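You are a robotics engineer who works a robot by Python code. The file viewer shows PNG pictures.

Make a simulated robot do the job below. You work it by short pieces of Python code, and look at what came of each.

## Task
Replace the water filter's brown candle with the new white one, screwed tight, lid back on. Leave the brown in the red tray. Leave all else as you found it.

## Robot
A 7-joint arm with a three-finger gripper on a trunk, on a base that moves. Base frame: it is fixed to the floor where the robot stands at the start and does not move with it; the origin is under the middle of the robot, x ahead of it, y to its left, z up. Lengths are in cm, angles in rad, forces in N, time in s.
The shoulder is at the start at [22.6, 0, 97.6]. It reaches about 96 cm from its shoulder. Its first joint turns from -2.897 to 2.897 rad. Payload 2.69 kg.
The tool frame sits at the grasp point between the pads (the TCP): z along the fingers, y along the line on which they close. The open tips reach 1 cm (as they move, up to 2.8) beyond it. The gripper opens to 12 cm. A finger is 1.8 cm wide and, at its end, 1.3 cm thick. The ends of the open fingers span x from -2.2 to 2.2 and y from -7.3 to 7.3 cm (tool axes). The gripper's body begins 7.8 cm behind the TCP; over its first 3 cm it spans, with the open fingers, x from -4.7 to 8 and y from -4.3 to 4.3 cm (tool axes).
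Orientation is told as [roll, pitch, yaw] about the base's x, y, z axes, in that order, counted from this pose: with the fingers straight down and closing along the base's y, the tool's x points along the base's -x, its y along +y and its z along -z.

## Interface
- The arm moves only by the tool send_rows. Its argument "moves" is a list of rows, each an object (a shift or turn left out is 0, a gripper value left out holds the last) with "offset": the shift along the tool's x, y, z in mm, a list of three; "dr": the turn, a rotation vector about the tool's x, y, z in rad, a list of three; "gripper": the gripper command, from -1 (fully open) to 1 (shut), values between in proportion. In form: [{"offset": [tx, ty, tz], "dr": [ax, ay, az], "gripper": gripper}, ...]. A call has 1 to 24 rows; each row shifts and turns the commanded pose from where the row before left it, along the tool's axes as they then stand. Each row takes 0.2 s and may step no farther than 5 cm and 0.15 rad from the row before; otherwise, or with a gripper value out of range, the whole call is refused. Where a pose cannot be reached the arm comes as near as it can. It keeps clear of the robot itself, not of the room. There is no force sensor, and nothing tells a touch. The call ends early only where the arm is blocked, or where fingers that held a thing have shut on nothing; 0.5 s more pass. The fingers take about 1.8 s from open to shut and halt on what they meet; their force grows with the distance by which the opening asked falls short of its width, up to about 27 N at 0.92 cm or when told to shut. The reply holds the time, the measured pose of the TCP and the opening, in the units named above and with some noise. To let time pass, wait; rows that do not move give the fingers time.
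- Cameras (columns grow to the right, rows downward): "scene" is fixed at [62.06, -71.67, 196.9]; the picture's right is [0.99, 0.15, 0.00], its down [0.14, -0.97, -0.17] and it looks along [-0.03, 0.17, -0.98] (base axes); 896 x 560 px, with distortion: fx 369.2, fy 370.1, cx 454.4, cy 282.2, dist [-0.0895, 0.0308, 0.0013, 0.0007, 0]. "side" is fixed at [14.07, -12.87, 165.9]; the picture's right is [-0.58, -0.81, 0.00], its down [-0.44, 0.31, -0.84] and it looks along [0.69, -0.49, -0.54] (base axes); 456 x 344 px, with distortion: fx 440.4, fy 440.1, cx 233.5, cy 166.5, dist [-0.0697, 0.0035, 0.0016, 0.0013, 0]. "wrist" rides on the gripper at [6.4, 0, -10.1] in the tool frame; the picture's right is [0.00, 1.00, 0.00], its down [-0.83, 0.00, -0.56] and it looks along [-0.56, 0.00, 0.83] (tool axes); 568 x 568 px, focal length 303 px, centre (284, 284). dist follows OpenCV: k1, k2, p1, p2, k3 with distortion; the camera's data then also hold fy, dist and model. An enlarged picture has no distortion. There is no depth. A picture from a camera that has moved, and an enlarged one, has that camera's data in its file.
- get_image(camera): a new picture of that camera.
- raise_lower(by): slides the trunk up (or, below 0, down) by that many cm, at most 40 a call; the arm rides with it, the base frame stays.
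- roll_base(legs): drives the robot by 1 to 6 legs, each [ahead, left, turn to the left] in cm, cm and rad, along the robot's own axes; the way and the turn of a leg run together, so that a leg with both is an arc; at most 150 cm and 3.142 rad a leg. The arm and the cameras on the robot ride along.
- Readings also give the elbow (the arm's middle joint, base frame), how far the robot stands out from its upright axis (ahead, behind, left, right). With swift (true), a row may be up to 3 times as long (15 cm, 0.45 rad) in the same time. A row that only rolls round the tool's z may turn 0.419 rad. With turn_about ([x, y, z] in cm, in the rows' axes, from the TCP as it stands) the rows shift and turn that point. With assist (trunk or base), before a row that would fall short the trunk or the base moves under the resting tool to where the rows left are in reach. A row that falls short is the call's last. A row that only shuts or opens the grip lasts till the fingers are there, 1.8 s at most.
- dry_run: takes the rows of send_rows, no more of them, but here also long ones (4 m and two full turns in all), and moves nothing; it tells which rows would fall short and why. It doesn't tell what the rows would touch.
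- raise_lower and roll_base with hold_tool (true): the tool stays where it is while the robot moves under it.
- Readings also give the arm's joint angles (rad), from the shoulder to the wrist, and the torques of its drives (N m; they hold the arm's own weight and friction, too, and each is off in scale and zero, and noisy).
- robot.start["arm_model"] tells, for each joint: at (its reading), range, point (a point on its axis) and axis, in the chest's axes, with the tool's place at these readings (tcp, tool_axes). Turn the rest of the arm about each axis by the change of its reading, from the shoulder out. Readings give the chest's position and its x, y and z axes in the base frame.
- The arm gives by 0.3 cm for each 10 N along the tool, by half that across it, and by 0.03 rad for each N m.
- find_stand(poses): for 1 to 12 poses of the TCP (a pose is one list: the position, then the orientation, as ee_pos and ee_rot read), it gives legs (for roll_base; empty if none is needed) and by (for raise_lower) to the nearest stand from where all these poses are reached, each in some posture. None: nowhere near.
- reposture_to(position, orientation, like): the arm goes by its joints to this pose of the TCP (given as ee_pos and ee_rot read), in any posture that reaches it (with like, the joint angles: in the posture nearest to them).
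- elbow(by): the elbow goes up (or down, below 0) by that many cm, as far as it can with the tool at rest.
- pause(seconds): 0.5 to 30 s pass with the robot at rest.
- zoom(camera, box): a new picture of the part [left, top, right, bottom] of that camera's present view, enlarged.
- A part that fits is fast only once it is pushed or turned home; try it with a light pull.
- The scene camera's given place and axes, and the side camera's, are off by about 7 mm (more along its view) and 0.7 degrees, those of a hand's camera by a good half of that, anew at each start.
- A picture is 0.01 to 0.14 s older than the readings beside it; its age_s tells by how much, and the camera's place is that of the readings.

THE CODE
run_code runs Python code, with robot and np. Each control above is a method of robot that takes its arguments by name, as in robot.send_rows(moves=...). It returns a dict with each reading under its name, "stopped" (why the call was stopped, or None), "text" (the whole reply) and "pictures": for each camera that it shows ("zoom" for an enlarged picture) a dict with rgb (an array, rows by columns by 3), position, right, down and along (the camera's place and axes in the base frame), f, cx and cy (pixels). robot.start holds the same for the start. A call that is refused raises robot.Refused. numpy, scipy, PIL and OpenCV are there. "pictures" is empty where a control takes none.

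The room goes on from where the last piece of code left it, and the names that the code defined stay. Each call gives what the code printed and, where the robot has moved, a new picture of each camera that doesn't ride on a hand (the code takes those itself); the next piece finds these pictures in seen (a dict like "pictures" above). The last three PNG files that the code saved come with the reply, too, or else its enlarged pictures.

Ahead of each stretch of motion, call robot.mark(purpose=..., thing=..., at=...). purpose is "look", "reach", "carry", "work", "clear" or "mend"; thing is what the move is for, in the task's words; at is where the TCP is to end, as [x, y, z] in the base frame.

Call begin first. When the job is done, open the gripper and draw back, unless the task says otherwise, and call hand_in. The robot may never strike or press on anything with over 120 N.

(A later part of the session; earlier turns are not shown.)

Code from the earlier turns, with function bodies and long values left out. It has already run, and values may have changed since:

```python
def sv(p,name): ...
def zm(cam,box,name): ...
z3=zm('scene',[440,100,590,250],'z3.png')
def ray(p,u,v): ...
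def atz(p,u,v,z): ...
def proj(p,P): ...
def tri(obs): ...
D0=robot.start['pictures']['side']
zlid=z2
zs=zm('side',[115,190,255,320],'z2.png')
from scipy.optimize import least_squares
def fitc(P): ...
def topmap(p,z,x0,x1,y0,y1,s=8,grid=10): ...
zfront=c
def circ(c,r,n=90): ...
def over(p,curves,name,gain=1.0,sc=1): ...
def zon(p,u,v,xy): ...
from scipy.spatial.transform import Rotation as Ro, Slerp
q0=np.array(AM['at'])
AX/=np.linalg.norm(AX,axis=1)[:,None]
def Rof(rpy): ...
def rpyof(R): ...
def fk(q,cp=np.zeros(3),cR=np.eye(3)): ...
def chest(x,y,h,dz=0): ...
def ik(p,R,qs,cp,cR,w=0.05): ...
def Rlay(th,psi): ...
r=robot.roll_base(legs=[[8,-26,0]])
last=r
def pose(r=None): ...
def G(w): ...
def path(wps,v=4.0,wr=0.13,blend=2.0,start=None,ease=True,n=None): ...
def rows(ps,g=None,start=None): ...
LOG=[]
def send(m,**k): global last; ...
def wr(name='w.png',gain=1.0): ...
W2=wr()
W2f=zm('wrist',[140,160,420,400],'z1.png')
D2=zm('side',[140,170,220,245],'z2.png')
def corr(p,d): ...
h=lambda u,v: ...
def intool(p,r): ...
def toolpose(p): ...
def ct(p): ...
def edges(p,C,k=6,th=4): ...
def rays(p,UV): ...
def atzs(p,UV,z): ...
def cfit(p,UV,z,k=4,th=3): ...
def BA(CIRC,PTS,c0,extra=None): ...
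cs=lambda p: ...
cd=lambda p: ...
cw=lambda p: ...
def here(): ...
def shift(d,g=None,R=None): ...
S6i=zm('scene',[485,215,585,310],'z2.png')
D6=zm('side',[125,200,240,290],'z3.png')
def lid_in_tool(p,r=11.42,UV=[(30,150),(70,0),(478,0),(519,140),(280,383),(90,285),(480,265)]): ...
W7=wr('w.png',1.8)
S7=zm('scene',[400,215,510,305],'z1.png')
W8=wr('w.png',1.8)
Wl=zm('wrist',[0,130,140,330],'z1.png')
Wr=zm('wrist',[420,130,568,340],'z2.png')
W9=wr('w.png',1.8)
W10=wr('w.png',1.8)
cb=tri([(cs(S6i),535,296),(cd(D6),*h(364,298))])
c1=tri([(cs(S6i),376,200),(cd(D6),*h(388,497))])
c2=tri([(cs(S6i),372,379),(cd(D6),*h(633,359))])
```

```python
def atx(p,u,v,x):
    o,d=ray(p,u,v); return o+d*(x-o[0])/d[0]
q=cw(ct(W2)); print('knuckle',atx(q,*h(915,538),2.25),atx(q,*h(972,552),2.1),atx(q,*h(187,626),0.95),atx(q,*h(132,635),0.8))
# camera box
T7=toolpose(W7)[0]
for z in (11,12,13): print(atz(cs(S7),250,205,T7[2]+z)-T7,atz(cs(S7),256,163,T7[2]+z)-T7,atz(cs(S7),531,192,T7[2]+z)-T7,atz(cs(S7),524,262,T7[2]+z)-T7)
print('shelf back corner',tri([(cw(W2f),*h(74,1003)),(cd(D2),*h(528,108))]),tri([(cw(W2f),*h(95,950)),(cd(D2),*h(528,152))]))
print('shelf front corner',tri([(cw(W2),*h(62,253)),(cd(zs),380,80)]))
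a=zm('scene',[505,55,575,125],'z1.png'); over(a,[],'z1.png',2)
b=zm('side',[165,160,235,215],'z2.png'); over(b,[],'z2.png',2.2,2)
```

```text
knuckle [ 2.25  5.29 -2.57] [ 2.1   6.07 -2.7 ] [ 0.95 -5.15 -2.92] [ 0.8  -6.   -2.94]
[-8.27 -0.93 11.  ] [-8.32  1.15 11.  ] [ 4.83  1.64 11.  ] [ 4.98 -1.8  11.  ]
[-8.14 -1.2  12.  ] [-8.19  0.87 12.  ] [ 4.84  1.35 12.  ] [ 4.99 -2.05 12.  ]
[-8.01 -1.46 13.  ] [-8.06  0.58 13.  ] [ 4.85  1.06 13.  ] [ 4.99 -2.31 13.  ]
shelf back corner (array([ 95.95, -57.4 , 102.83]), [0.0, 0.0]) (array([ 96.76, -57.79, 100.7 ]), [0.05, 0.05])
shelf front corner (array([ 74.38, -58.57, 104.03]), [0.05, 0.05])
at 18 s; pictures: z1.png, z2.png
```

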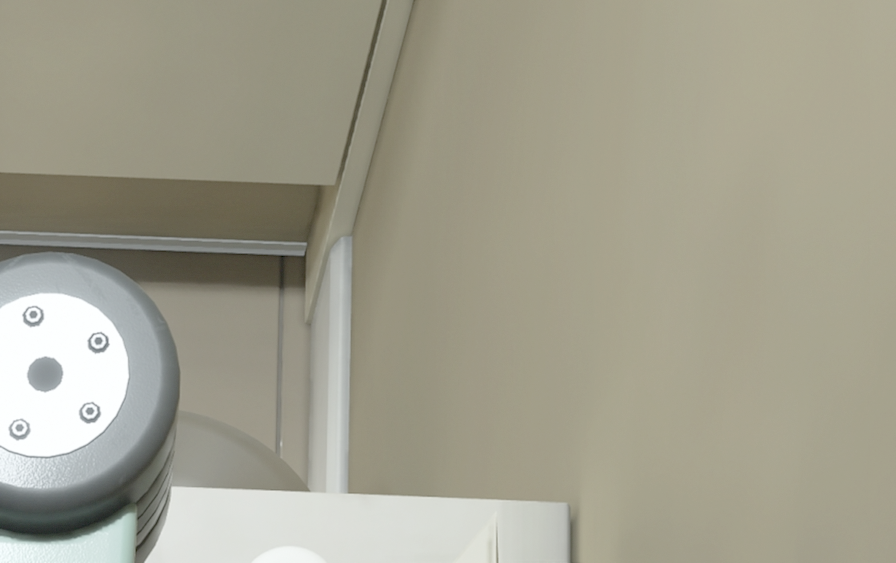

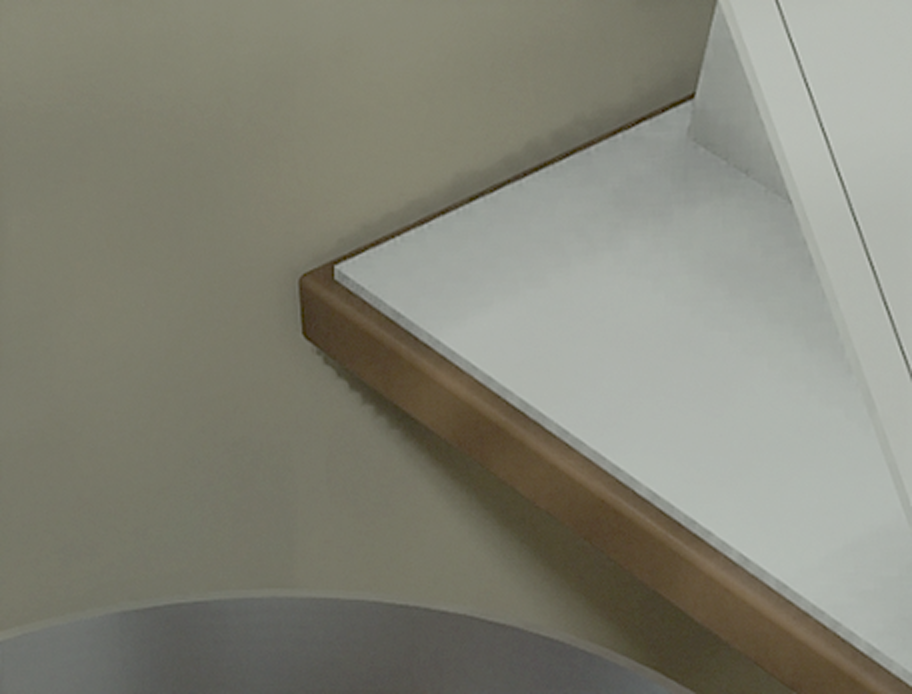

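```python
print(atz(cw(W2f),*h(74,1003),104),[atz(cs(a),350,480,z) for z in (7,10)],atz(cs(a),309,480,0))
Rb=Rof([0,0,-0.75])
st=(np.array([56.56,-42.55,79.05]),pose()[1])
ps=path([([56.56,-42.55,86],st[1]),([59,-43,108],Rof([0,0,-0.3])),([82,-45.4,108.5],Rof([0,0,-0.7])),([84.3,-45.5,104.0],Rb)],v=4.2,blend=2.5,start=st)
print(np.array([p for p,_ in ps]))
m=rows(ps,start=st)
d=robot.dry_run(moves=m)['text']; print(d)
if d.startswith('every'):
    robot.mark(purpose='reach',thing='brown candle',at=[84.3,-45.5,97.8])
    send(m); r11=last
    W11=wr(); print(toolpose(W11)[0],rpyof(toolpose(W11)[1]))
    over(cw(W11),[circ([84.3,-45.5,98.3],2.37),circ([79.3,-46.03,101.9],10.85,200)],'w.png',1.8,2)
```

```text
[ 94.43 -56.66 104.  ] [array([84.15, 66.24,  7.  ]), array([83.8 , 64.06, 10.  ])] [81.72 70.86  0.  ]
[[ 56.56 -42.55  81.3 ]
 [ 56.64 -42.56  85.39]
 [ 56.95 -42.62  89.46]
 [ 57.39 -42.7   93.53]
 [ 57.85 -42.79  97.59]
 [ 58.3  -42.87 101.65]
 [ 58.96 -42.97 105.48]
 [ 61.09 -43.22 107.7 ]
 [ 64.86 -43.61 108.12]
 [ 68.92 -44.04 108.22]
 [ 72.99 -44.46 108.3 ]
 [ 77.05 -44.88 108.37]
 [ 80.79 -45.26 107.92]
 [ 83.4  -45.45 105.53]
 [ 84.3  -45.5  104.  ]]
every row is in reach
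{'t': 21.9, 'stopped': None, 'ee_pos': [84.26, -45.59, 103.87], 'ee_rot': [-0.002, -0.004, -0.751], 'width': 6.15, 'joint angles': [-0.328, 1.864, 1.295, 1.288, 1.351, 1.904, 2.857], 'joint torques': [-1.79, 18.26, -8.65, -1.5, 0.3, -0.03, -0.09], 'elbow': [63.96, -18.15, 114.75]}
[ 84.23 -45.44 104.07] [-0.   -0.   -0.75]
at 22 s; pictures: scene, side, w.png
```

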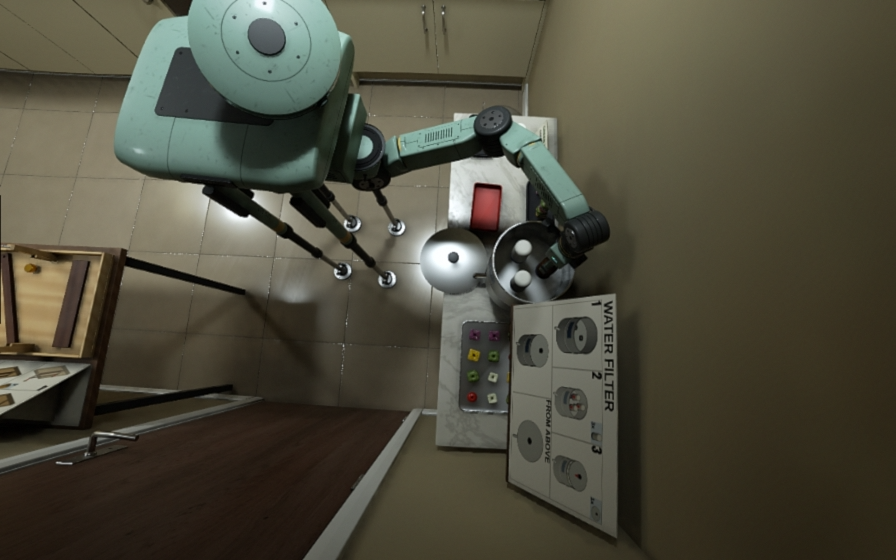

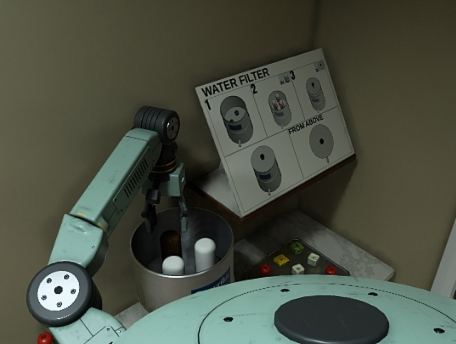

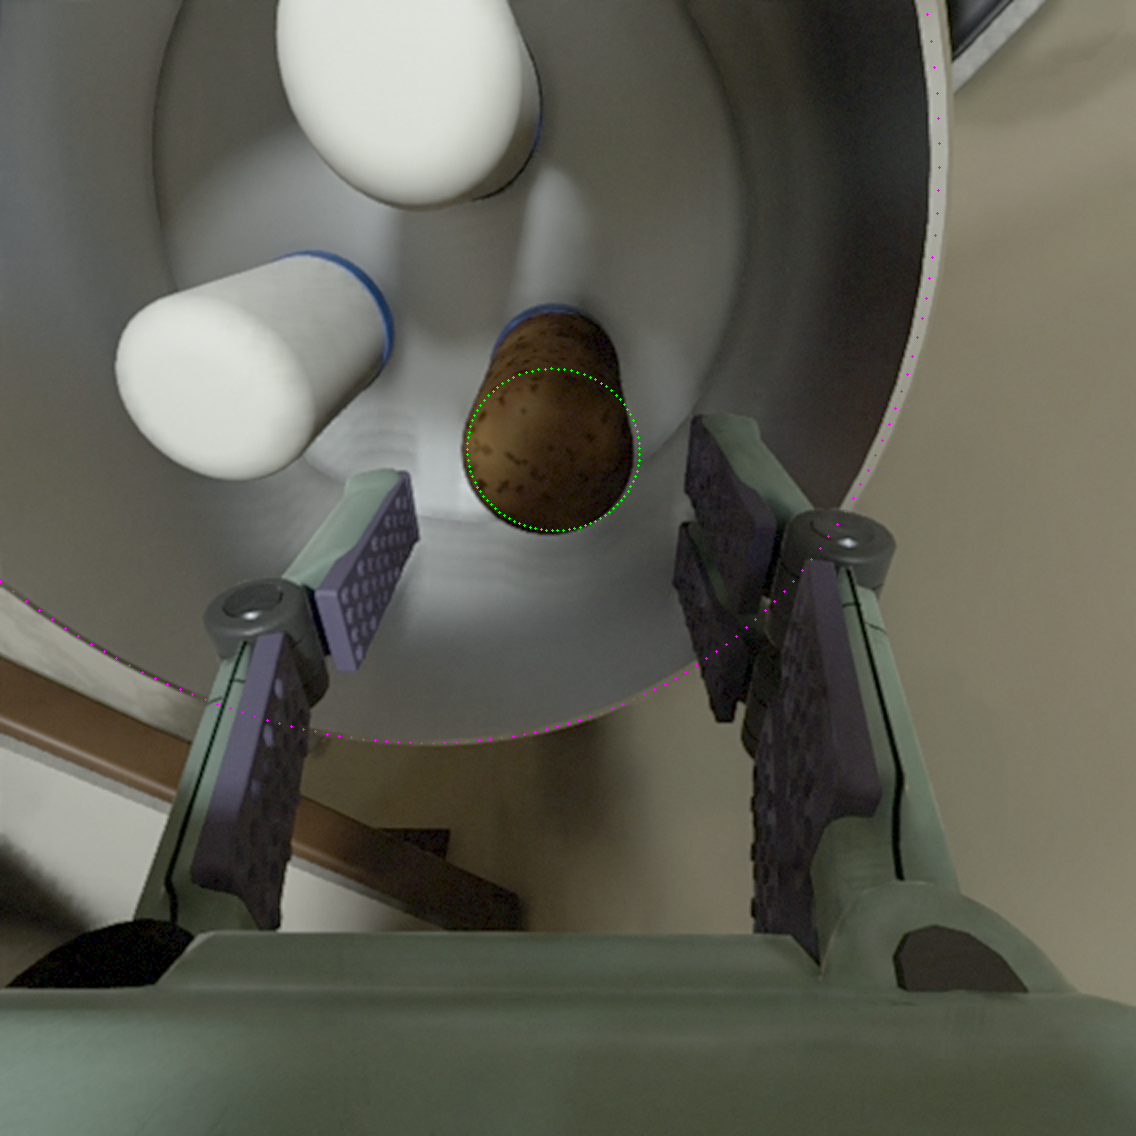

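```python
q=cw(ct(W11)); print(fitc(atzs(q,[h(463,445),h(490,508),h(548,534),h(610,508),h(633,445)],5.7)))
S11=zm('scene',[410,215,590,310],'z0.png')
m=[{'offset':[-0.2,-0.6,12],'gripper':G(5.8)},{'offset':[-0.2,-0.4,20]},{'offset':[0,0,20]},{'offset':[0,0,10]}]
send(m)
W12=wr('w0.png',1.8); print(toolpose(W12)[0])
send([{'gripper':1}]); rb0=last
W13=wr('w.png',1.8); print(toolpose(W13)[0])
D13=zm('side',[125,190,240,290],'z3.png'); over(D13,[],'z3.png',1.8,2)
```

```text
(array([-0.16, -0.11]), np.float64(2.3361335069011564), np.float64(0.031863516124073676))
{'t': 23.2, 'stopped': None, 'ee_pos': [84.3, -45.57, 97.61], 'ee_rot': [-0.001, -0.004, -0.751], 'width': 5.77, 'joint angles': [-0.367, 1.777, 1.347, 1.4, 1.4, 1.819, 2.817], 'joint torques': [-1.32, 18.65, -9.5, -1.22, 0.14, 0.05, -0.03], 'elbow': [64.52, -16.62, 111.67]}
[ 84.27 -45.67  97.75]
{'t': 24.2, 'stopped': None, 'ee_pos': [84.29, -45.61, 97.61], 'ee_rot': [-0.002, 0.003, -0.753], 'width': 4.85, 'joint angles': [-0.363, 1.778, 1.347, 1.395, 1.398, 1.822, 2.82], 'joint torques': [-1.34, 18.9, -9.12, -1.46, 0.29, 0.1, -0.08], 'elbow': [64.95, -16.88, 111.72]}
[ 84.19 -45.57  97.74]
at 24 s; pictures: scene, side, w0.png, w.png, z3.png
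```

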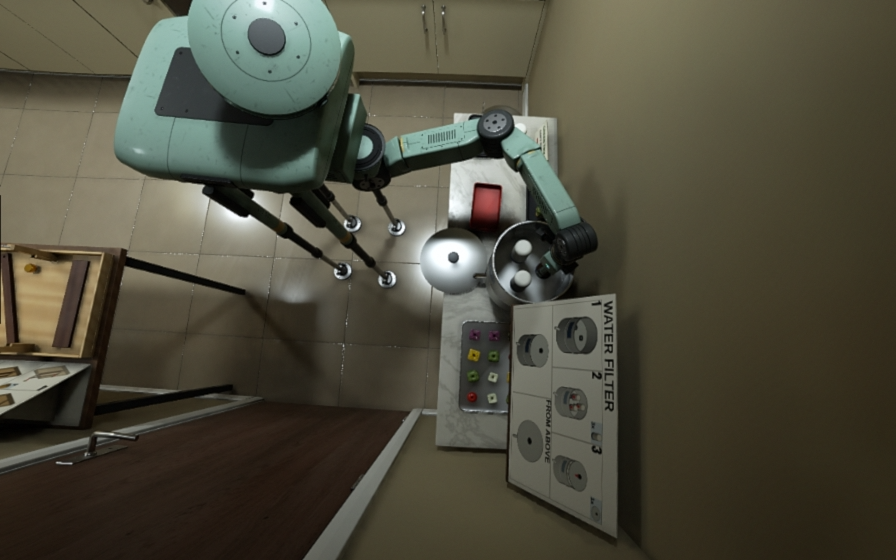

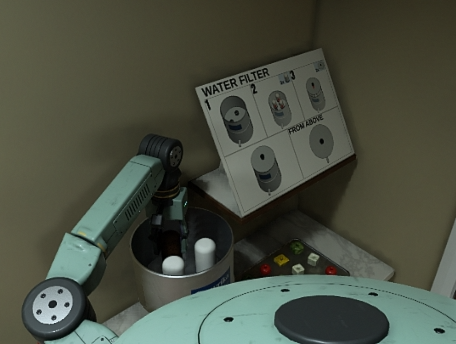

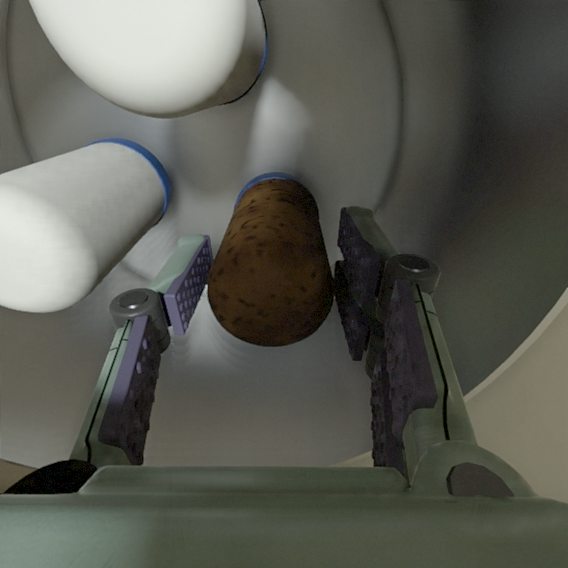

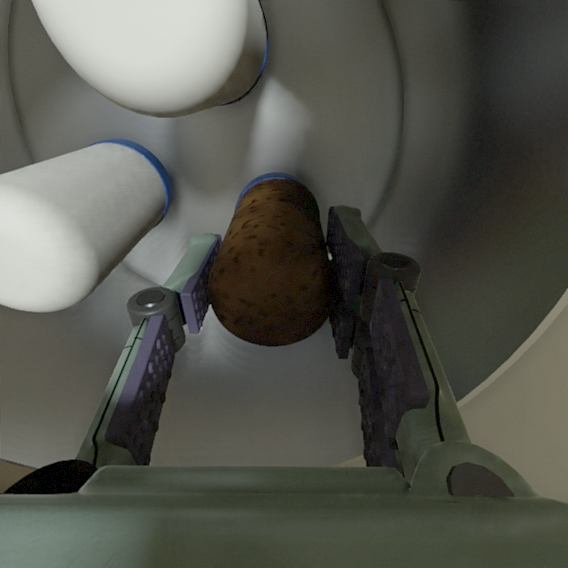

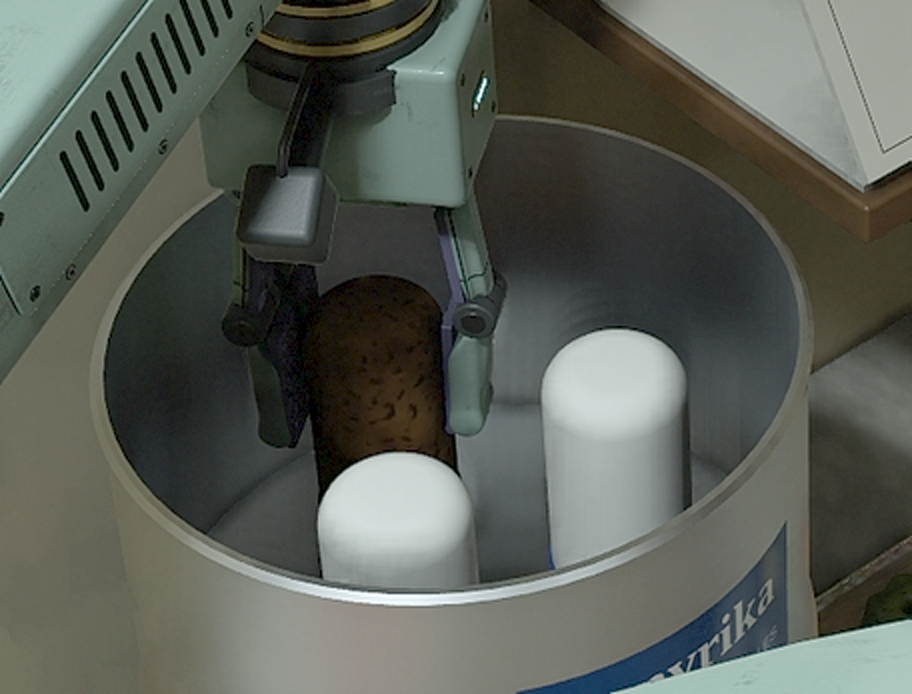

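```python
Z13=zm('wrist',[190,160,360,360],'z0.png'); over(Z13,[],'z0.png',2.4)
robot.mark(purpose='work',thing='brown candle',at=[84.27,-45.6,97.9])
def twist(angs,pitch=0.0): return [{'dr':[0,0,a],'offset':[0,0,a/(2*np.pi)*pitch*10]} for a in angs]
send(twist([-0.08,-0.12,-0.15,-0.15],0.3))
W14=wr('w.png',1.8); print(toolpose(W14)[0])
Z14=zm('wrist',[190,160,360,360],'z1.png'); over(Z13,[],'z0.png',2.4); over(Z14,[],'z1.png',2.4)
S14=zm('scene',[410,215,590,310],'z2.png'); over(cs(S14),[circ(c1[0],2.37),circ(c2[0],2.37),circ([79.3,-46.03,101.9],11.12,200)],'z2.png',1.5)
```

```text
{'t': 25.8, 'stopped': None, 'ee_pos': [84.3, -45.61, 97.63], 'ee_rot': [-0.002, 0.0, -0.251], 'width': 4.81, 'joint angles': [-0.375, 1.84, 1.421, 1.396, 1.326, 1.759, 2.33], 'joint torques': [-0.94, 18.76, -10.11, -2.07, 0.16, -0.02, 0.0], 'elbow': [64.1, -16.68, 113.73]}
[ 84.26 -45.61  97.61]
at 26 s; pictures: scene, side, z0.png, z1.png, z2.png
```

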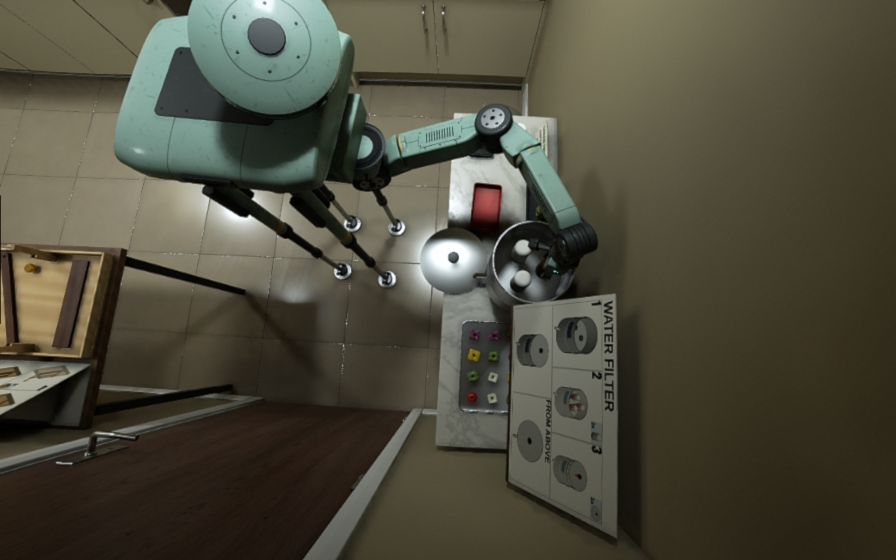

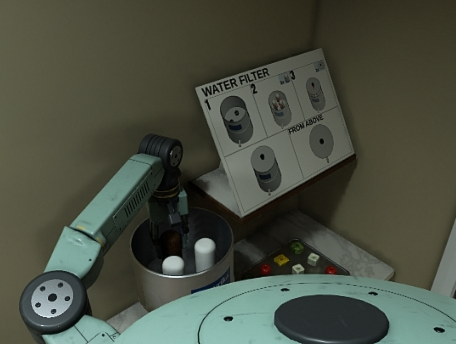

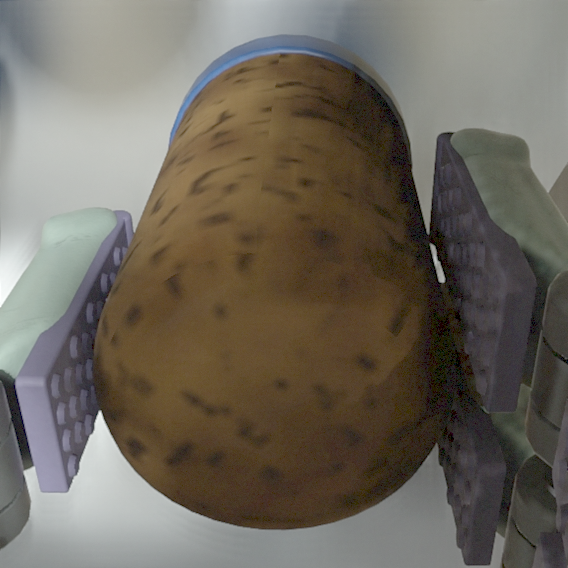

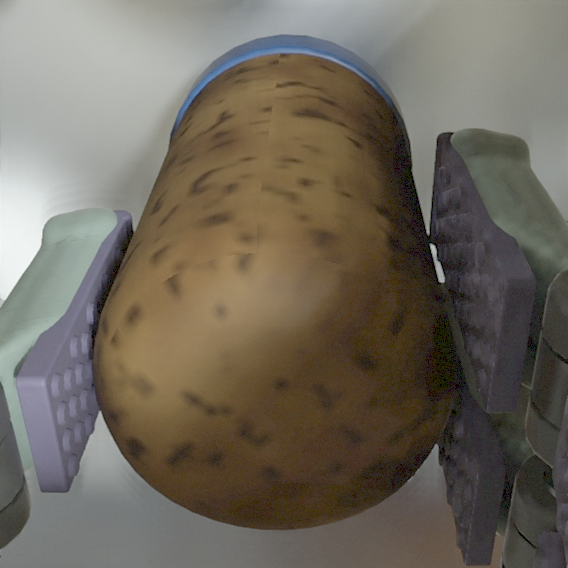

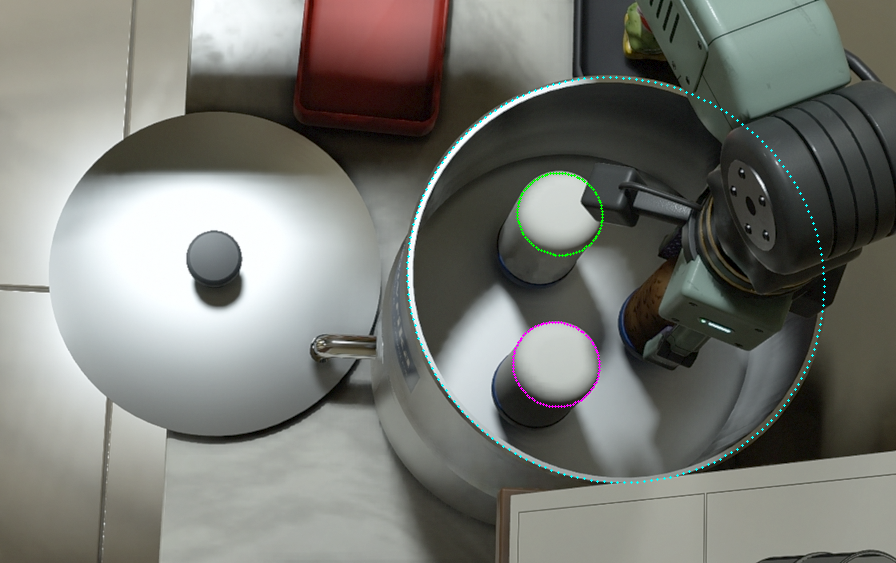

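```python
m=twist([-0.2]+[-0.37]*13+[-0.17],0.4)
print(robot.dry_run(moves=m)['text'])
send(m)
W15=wr('w.png',1.8); print(toolpose(W15)[0])
Z15=zm('wrist',[190,160,360,360],'z1.png'); over(Z15,[],'z1.png',2.4)
S15=zm('scene',[490,225,590,305],'z2.png'); over(cs(S15),[circ(c1[0],2.37),circ(c2[0],2.37),circ([79.3,-46.03,101.9],11.12,200)],'z2.png',1.5)
```

```text
every row is in reach
{'t': 29.2, 'stopped': None, 'ee_pos': [84.17, -45.7, 97.9], 'ee_rot': [-0.002, -0.002, -1.355], 'width': 4.82, 'joint angles': [-0.386, 2.019, 1.627, 1.395, 1.119, 1.597, -2.787], 'joint torques': [-1.02, 21.24, -10.94, -5.32, 0.36, -0.33, -0.05], 'elbow': [61.93, -17.11, 119.03]}
[ 84.21 -45.64  97.91]
at 29 s; pictures: scene, side, w.png, z1.png, z2.png
```

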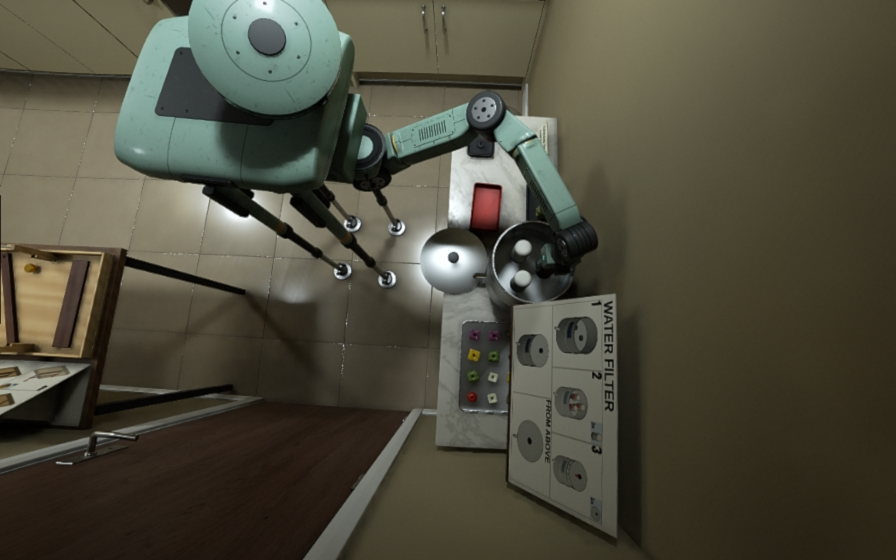

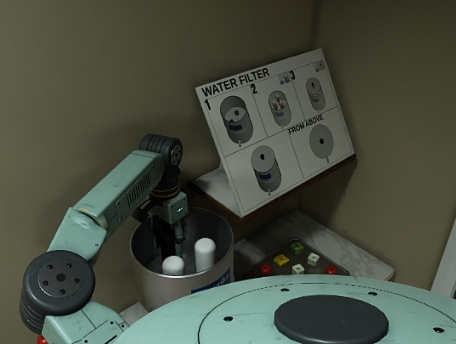

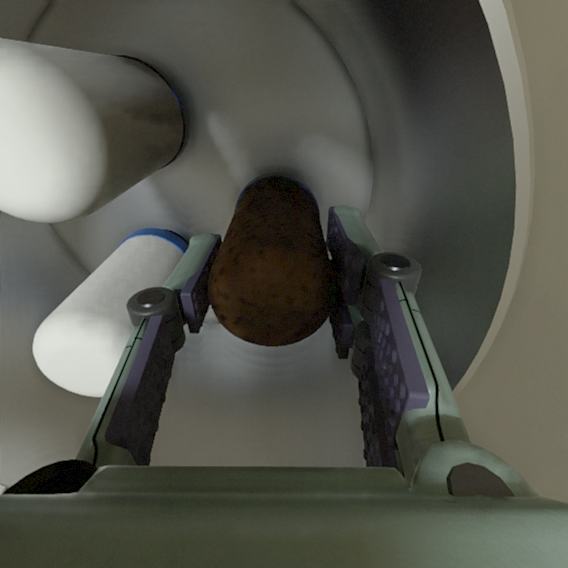

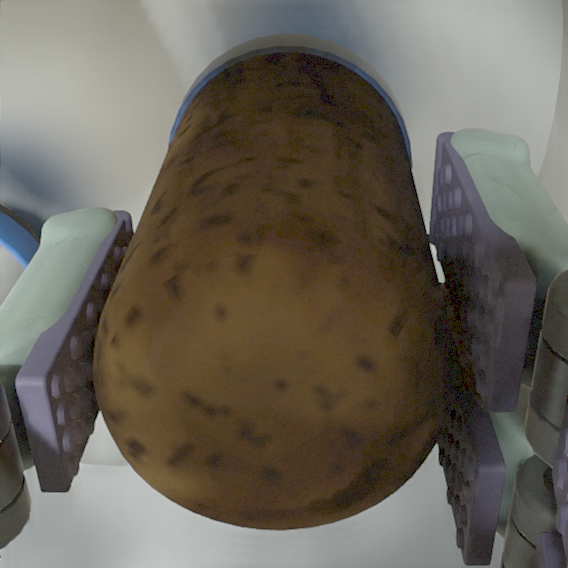

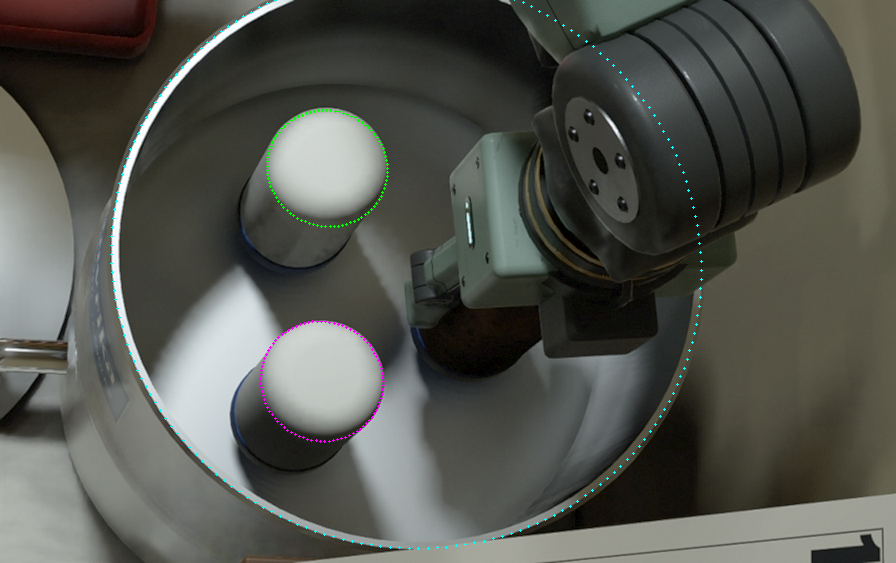

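```python
def axes(q):
    R=np.eye(3);A=[]
    for i in range(7):
        A.append(R@AX[i]); R=R@Ro.from_rotvec(AX[i]*(q[i]-q0[i])).as_matrix()
    return np.array(A)
def gbasis(q):
    p,R,P=fk(q); A=axes(q); up=np.array([0,0,9.81]); B=[]
    for pt,n in [(P[3],3),(P[5],5),((P[5]+p)/2,7)]:
        B.append([A[i]@np.cross((pt-P[i])/100,up) if i<n else 0 for i in range(7)])
    return np.array(B).T
def jac(q):
    p,R,P=fk(q); A=axes(q); return np.array([np.r_[np.cross(A[i],(p-P[i])/100),A[i]] for i in range(7)])
def gfit(free):
    Bs=[gbasis(np.array(f['joint angles'])) for f in free]; Ts=[np.array(f['joint torques']) for f in free]
    sg=np.array([.3,.3,.3,.3,.08,.08,.05])
    def f(x): return np.r_[np.concatenate([((1+x[3:10])*(B@x[:3])+x[10:]-t)/sg for B,t in zip(Bs,Ts)]),x[3:10]/0.05,x[10:]/2]
    s=least_squares(f,np.r_[1,1,1,np.zeros(14)]); print(s.x,np.std(s.fun)); return s.x
def load(r):
    q=np.array(r['joint angles']); t=(np.array(r['joint torques'])-GM[10:])/(1+GM[3:10])-gbasis(q)@GM[:3]
    sg=np.array([.3,.3,.3,.3,.08,.08,.05]); return np.linalg.lstsq(jac(q)/sg[:,None],t/sg,rcond=None)[0]
print([(i,l['t']) for i,l in enumerate(LOG)])
FREE=[robot.start,r]+[l for l in LOG if l['t'] in (7.1,8.2,18.4,21.9,23.2)]
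GM=gfit(FREE)
for l in LOG: print(l['t'],load(l))
```

```text
[(0, 7.1), (1, 8.2), (2, 9.4), (3, 10.6), (4, 14.2), (5, 16.3), (6, 16.9), (7, 17.5), (8, 18.4), (9, 21.9), (10, 23.2), (11, 24.2), (12, 25.8), (13, 29.2)]
[ 2.88  4.51 -2.35  0.    0.03 -0.01 -0.02  0.   -0.    0.   -1.2  -1.06
 -0.72 -0.25  0.19  0.02 -0.06] 0.6832966582614496
7.1 [ 1.65 -2.03  1.13  0.51  0.36 -0.02]
8.2 [ 1.23 -1.17  0.76  0.28  0.35  0.08]
9.4 [ 1.27 -0.62  0.45  0.17  0.26  0.04]
10.6 [ 1.74 -0.76  3.67  0.22  0.46  0.01]
14.2 [ 0.38 -1.06  3.79  0.38  0.09  0.04]
16.3 [-0.25  0.03  1.86 -0.05 -0.09 -0.05]
16.9 [ 1.58 -2.16  1.17  0.45  0.48 -0.03]
17.5 [  0.81  -4.86 -13.01   0.97   0.09   0.17]
18.4 [ 0.19 -0.46 -0.02  0.19  0.08 -0.03]
21.9 [-1.12  1.47 -1.24 -0.35 -0.39  0.03]
23.2 [-0.63  0.52  0.26 -0.13 -0.1  -0.03]
24.2 [ 0.63 -0.07  0.43  0.14  0.09  0.02]
25.8 [ 0.79 -0.61  1.74  0.08  0.19 -0.06]
29.2 [ 3.25 -1.47  7.84  0.18  0.41 -0.01]
at 29 s; pictures: none, as the robot has not moved
```

```python
RIMC=np.array([79.3,-46.03,101.9])
def rimfit(p,rr=10.85,k=3):
    q=cw(p); c=RIMC.copy()
    for it in range(3):
        C=circ(c,rr,400); C=C[(C-q['position'])@q['along']>2]
        E=edges(q,C,k if it else 4,3)
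        f=lambda x: np.linalg.norm(atzs(q,E,x[2])[:,:2]-x[:2],axis=1)-rr
        s=least_squares(f,c,loss='cauchy',f_scale=0.02); c=s.x
    return np.round(toolpose(p)[0]-c+RIMC,3).tolist(),int((abs(s.fun)<0.03).sum())
for p in (W11,W12,W13,W14,W15): print(rimfit(p),toolpose(p)[0])
D15=zm('side',[125,190,240,290],'z3.png'); over(D15,[],'z3.png',1.8,2)
```

```text
([84.162, -45.262, 104.124], 93) [ 84.23 -45.44 104.07]
([84.068, -45.672, 97.906], 39) [ 84.27 -45.67  97.75]
([84.073, -45.668, 97.896], 35) [ 84.19 -45.57  97.74]
([86.383, -46.533, 96.697], 8) [ 84.26 -45.61  97.61]
([84.109, -45.657, 97.995], 57) [ 84.21 -45.64  97.91]
at 29 s; pictures: z3.png
```

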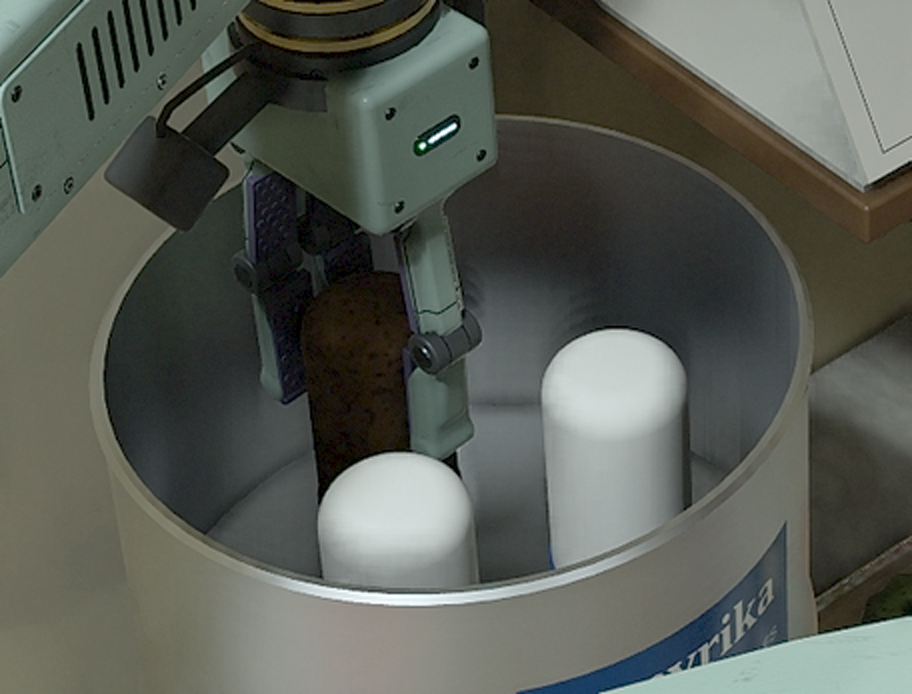

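```python
m=[{'gripper':G(5.75)}]+twist([0.22]+[0.405]*13+[0.2],0.15)+[{'gripper':1}]
print(robot.dry_run(moves=m)['text'])
send(m); print(load(last))
W16=wr('w.png',1.8); print(toolpose(W16)[0])
Z16=zm('wrist',[190,160,360,360],'z1.png'); over(Z16,[],'z1.png',2.4)
D16=zm('side',[125,190,240,290],'z3.png'); over(D16,[],'z3.png',1.8,2)
```

```text
every row is in reach
{'t': 34.6, 'stopped': None, 'ee_pos': [84.26, -45.59, 98.02], 'ee_rot': [-0.002, -0.002, -0.755], 'width': 4.82, 'joint angles': [-0.37, 1.812, 1.381, 1.395, 1.361, 1.794, 2.829], 'joint torques': [-0.73, 16.99, -8.69, -1.41, 0.16, 0.04, 0.0], 'elbow': [64.52, -16.49, 113.31]}
[ 0.69 -0.91 -2.34  0.19  0.19 -0.06]
[ 84.16 -45.57  98.04]
at 35 s; pictures: scene, side, w.png, z1.png, z3.png
```

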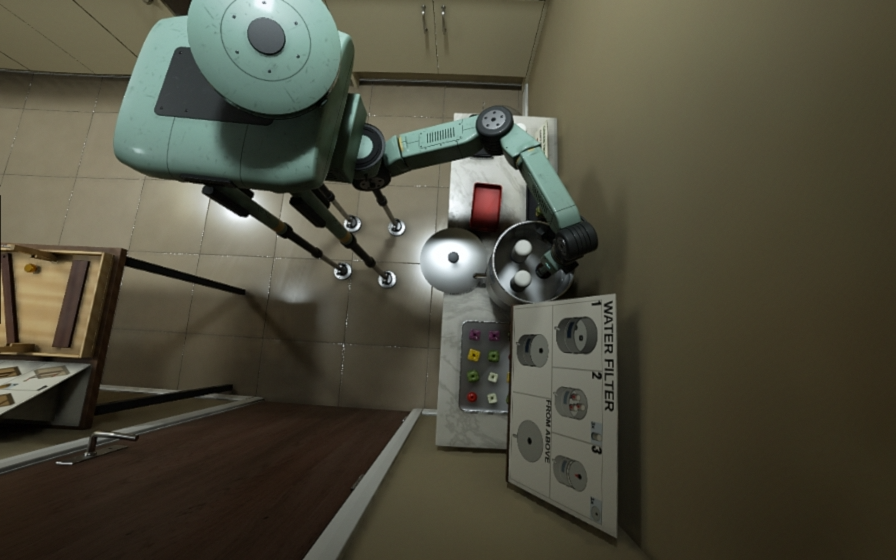

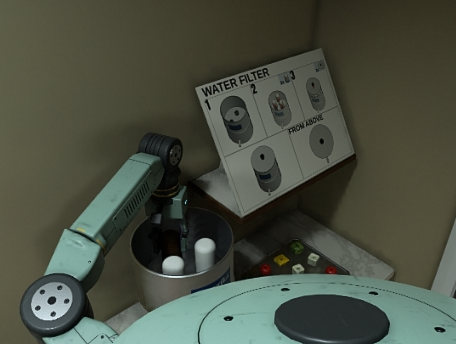

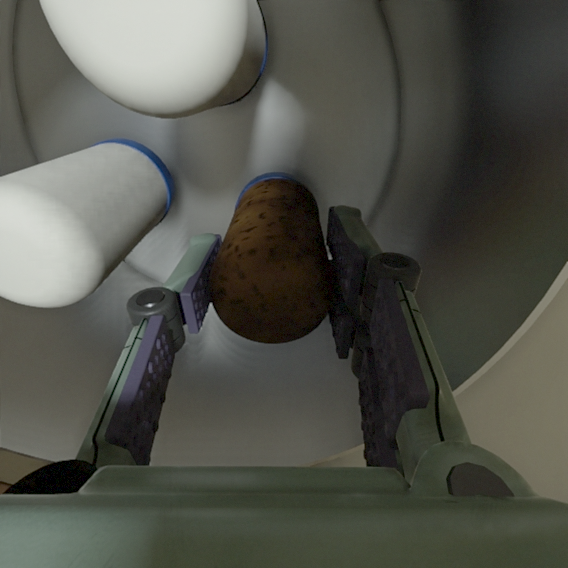

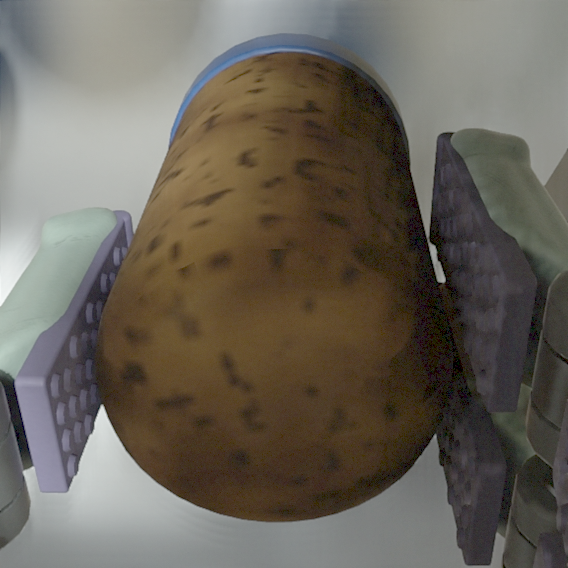

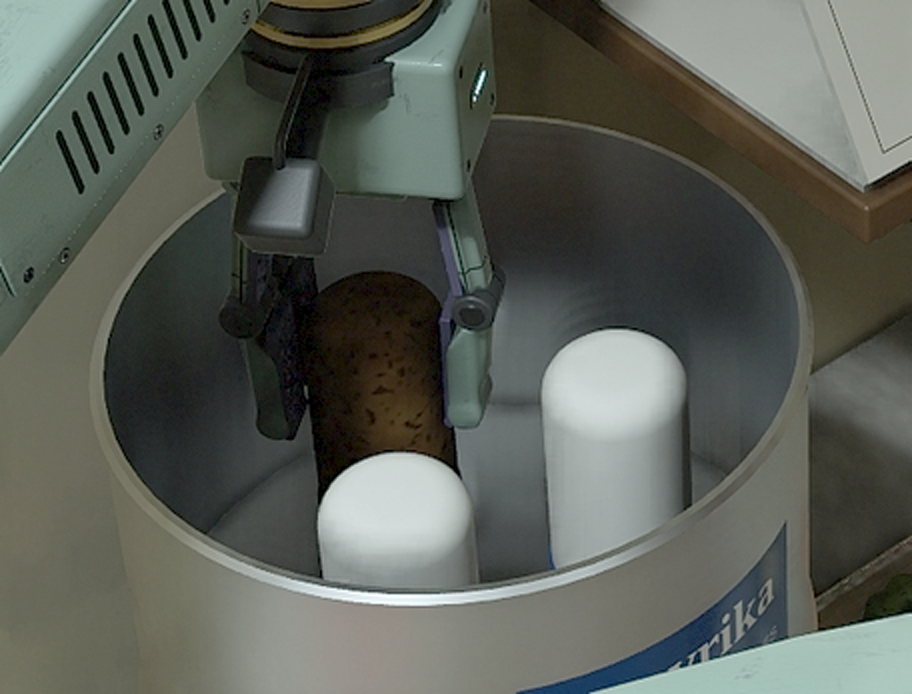

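```python
send(twist([-0.2]+[-0.36]*6+[-0.17],1.05)); print(load(last))
W17=wr('w.png',1.8); print(toolpose(W17)[0])
D17=zm('side',[125,190,240,290],'z3.png'); over(D17,[],'z3.png',1.8,2)
```

```text
{'t': 36.6, 'stopped': None, 'ee_pos': [84.17, -45.73, 98.08], 'ee_rot': [-0.001, -0.002, 1.776], 'width': 4.82, 'joint angles': [-0.384, 1.977, 1.569, 1.389, 1.171, 1.644, 0.349], 'joint torques': [-1.26, 20.13, -10.29, -3.77, 0.28, -0.12, 0.0], 'elbow': [62.49, -16.84, 117.99]}
[ 0.18  0.16  4.49 -0.08 -0.13 -0.06]
[ 84.27 -45.56  98.18]
at 37 s; pictures: scene, side, w.png, z3.png
```

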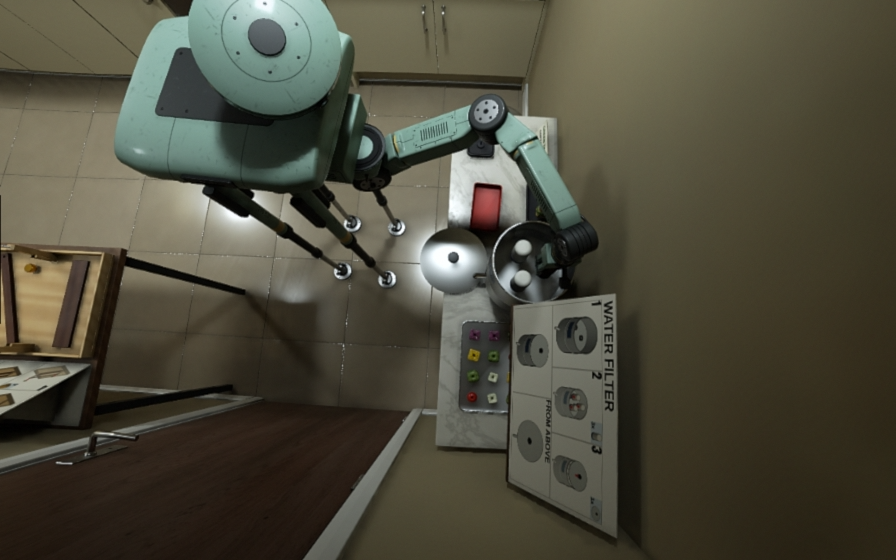

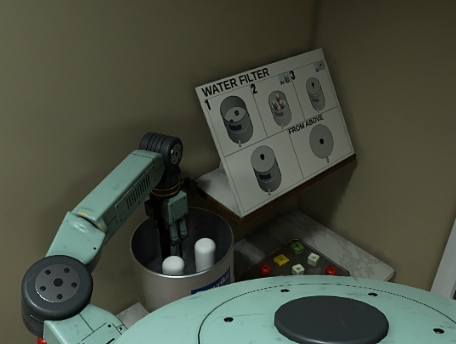

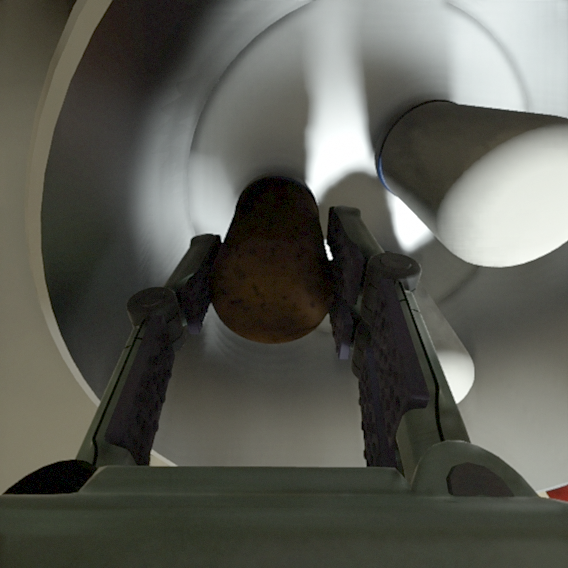

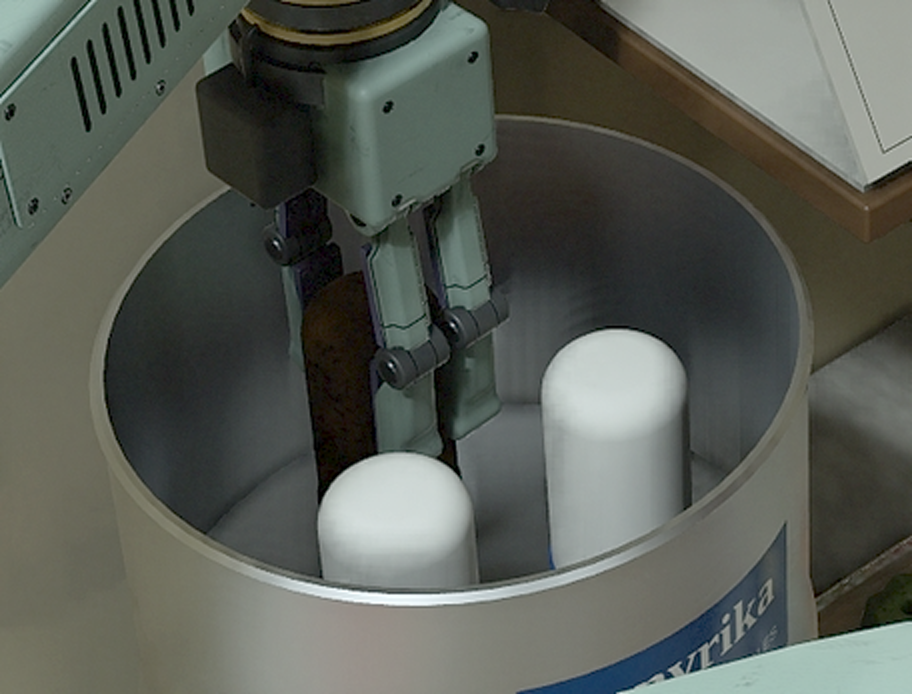

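```python
send(twist([-0.2]+[-0.36]*8+[-0.17],0.5)); print(load(last))
W18=wr('w.png',1.8); print(toolpose(W18)[0])
D18=zm('side',[125,190,240,290],'z3.png'); over(D18,[],'z3.png',1.8,2)
Z18=zm('wrist',[190,160,360,360],'z1.png'); over(Z18,[],'z1.png',2.4)
```

```text
{'t': 39.0, 'stopped': None, 'ee_pos': [84.15, -45.59, 98.24], 'ee_rot': [-0.002, 0.0, -1.252], 'width': 4.82, 'joint angles': [-0.386, 2.011, 1.607, 1.391, 1.131, 1.614, -2.892], 'joint torques': [-0.73, 22.52, -12.04, -5.52, 0.42, -0.34, -0.14], 'elbow': [62.14, -16.93, 119.0]}
[ 3.15 -2.16 10.65  0.36  0.34  0.08]
[ 84.17 -45.48  98.29]
at 39 s; pictures: scene, side, w.png, z3.png, z1.png
```

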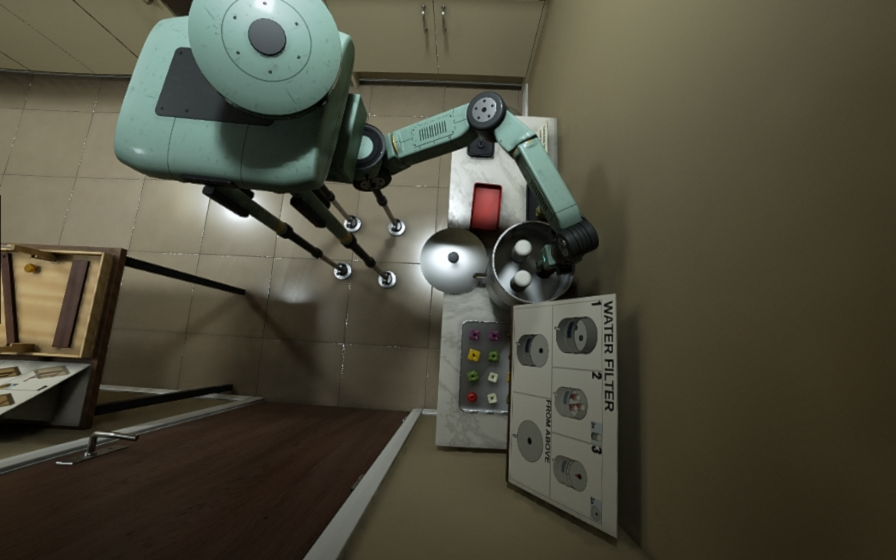

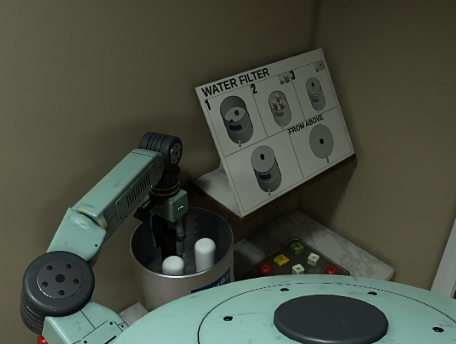

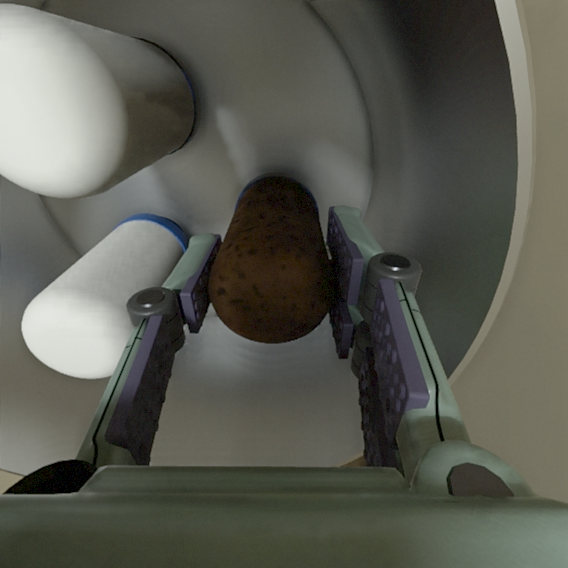

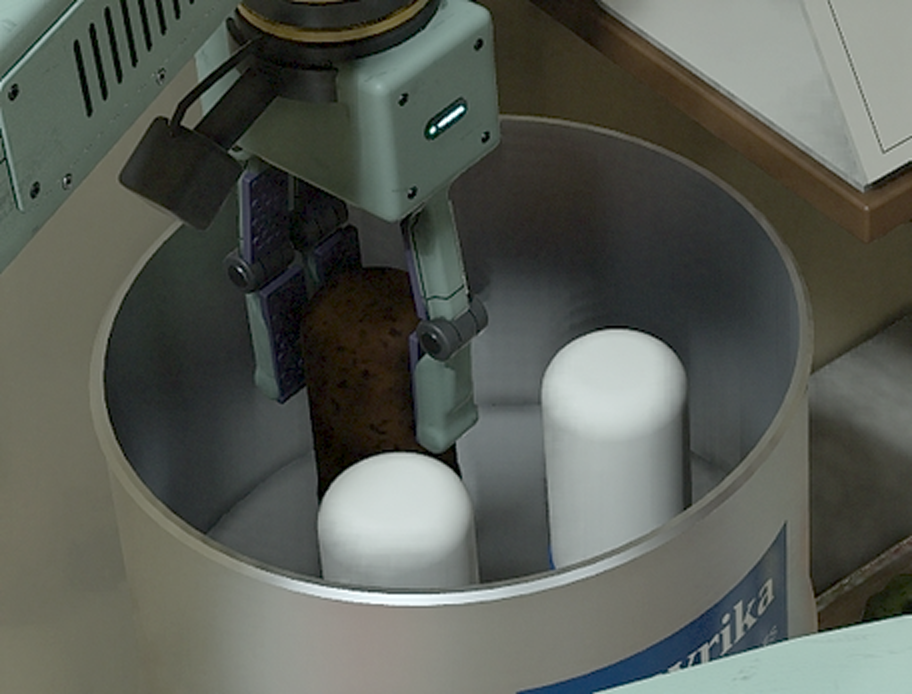

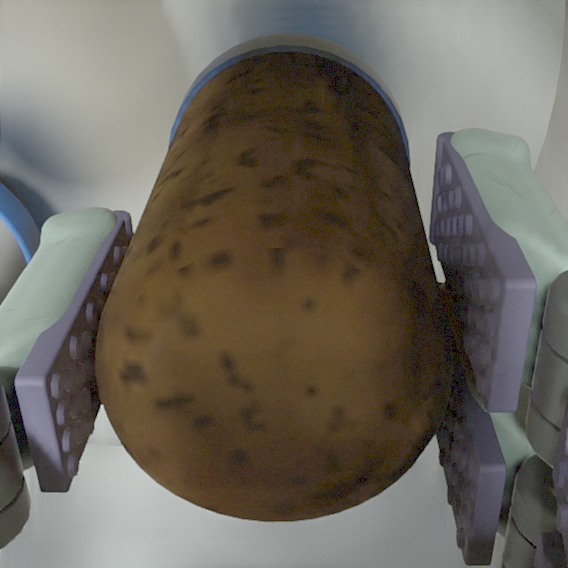

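```python
m=[{'offset':[0,0,4.5],'gripper':G(5.75)},{'gripper':G(5.75)}]+twist([0.25]+[0.41]*13+[0.2],0.2)+[{'gripper':1}]
send(m); l0=load(last); z0=last['ee_pos'][2]; print(l0)
send(twist([-0.2]+[-0.36]*4+[-0.17],1.9)); print(load(last),last['ee_pos'][2]-z0)
W19=wr('w.png',1.8); print(toolpose(W19)[0])
D19=zm('side',[125,190,240,290],'z3.png'); over(D19,[],'z3.png',1.8,2)
```

```text
{'t': 43.7, 'stopped': None, 'ee_pos': [84.1, -45.66, 97.96], 'ee_rot': [-0.001, 0.0, -0.755], 'width': 4.79, 'joint angles': [-0.367, 1.803, 1.37, 1.393, 1.372, 1.805, 2.827], 'joint torques': [-1.27, 18.43, -9.26, -2.06, 0.23, 0.11, -0.11], 'elbow': [64.47, -16.78, 112.54]}
[ 2.27 -0.78  0.78  0.27  0.55  0.05]
{'t': 45.3, 'stopped': None, 'ee_pos': [84.27, -45.68, 98.02], 'ee_rot': [0.002, 0.001, 1.059], 'width': 4.79, 'joint angles': [-0.384, 1.901, 1.48, 1.396, 1.258, 1.71, 1.037], 'joint torques': [-0.85, 23.62, -13.46, -3.69, -0.03, 0.09, -0.02], 'elbow': [63.51, -16.45, 115.67]}
[ 0.57 -0.83 12.92  0.17  0.34 -0.04] 0.060000000000002274
[ 84.25 -45.73  98.21]
at 45 s; pictures: scene, side, w.png, z3.png
```

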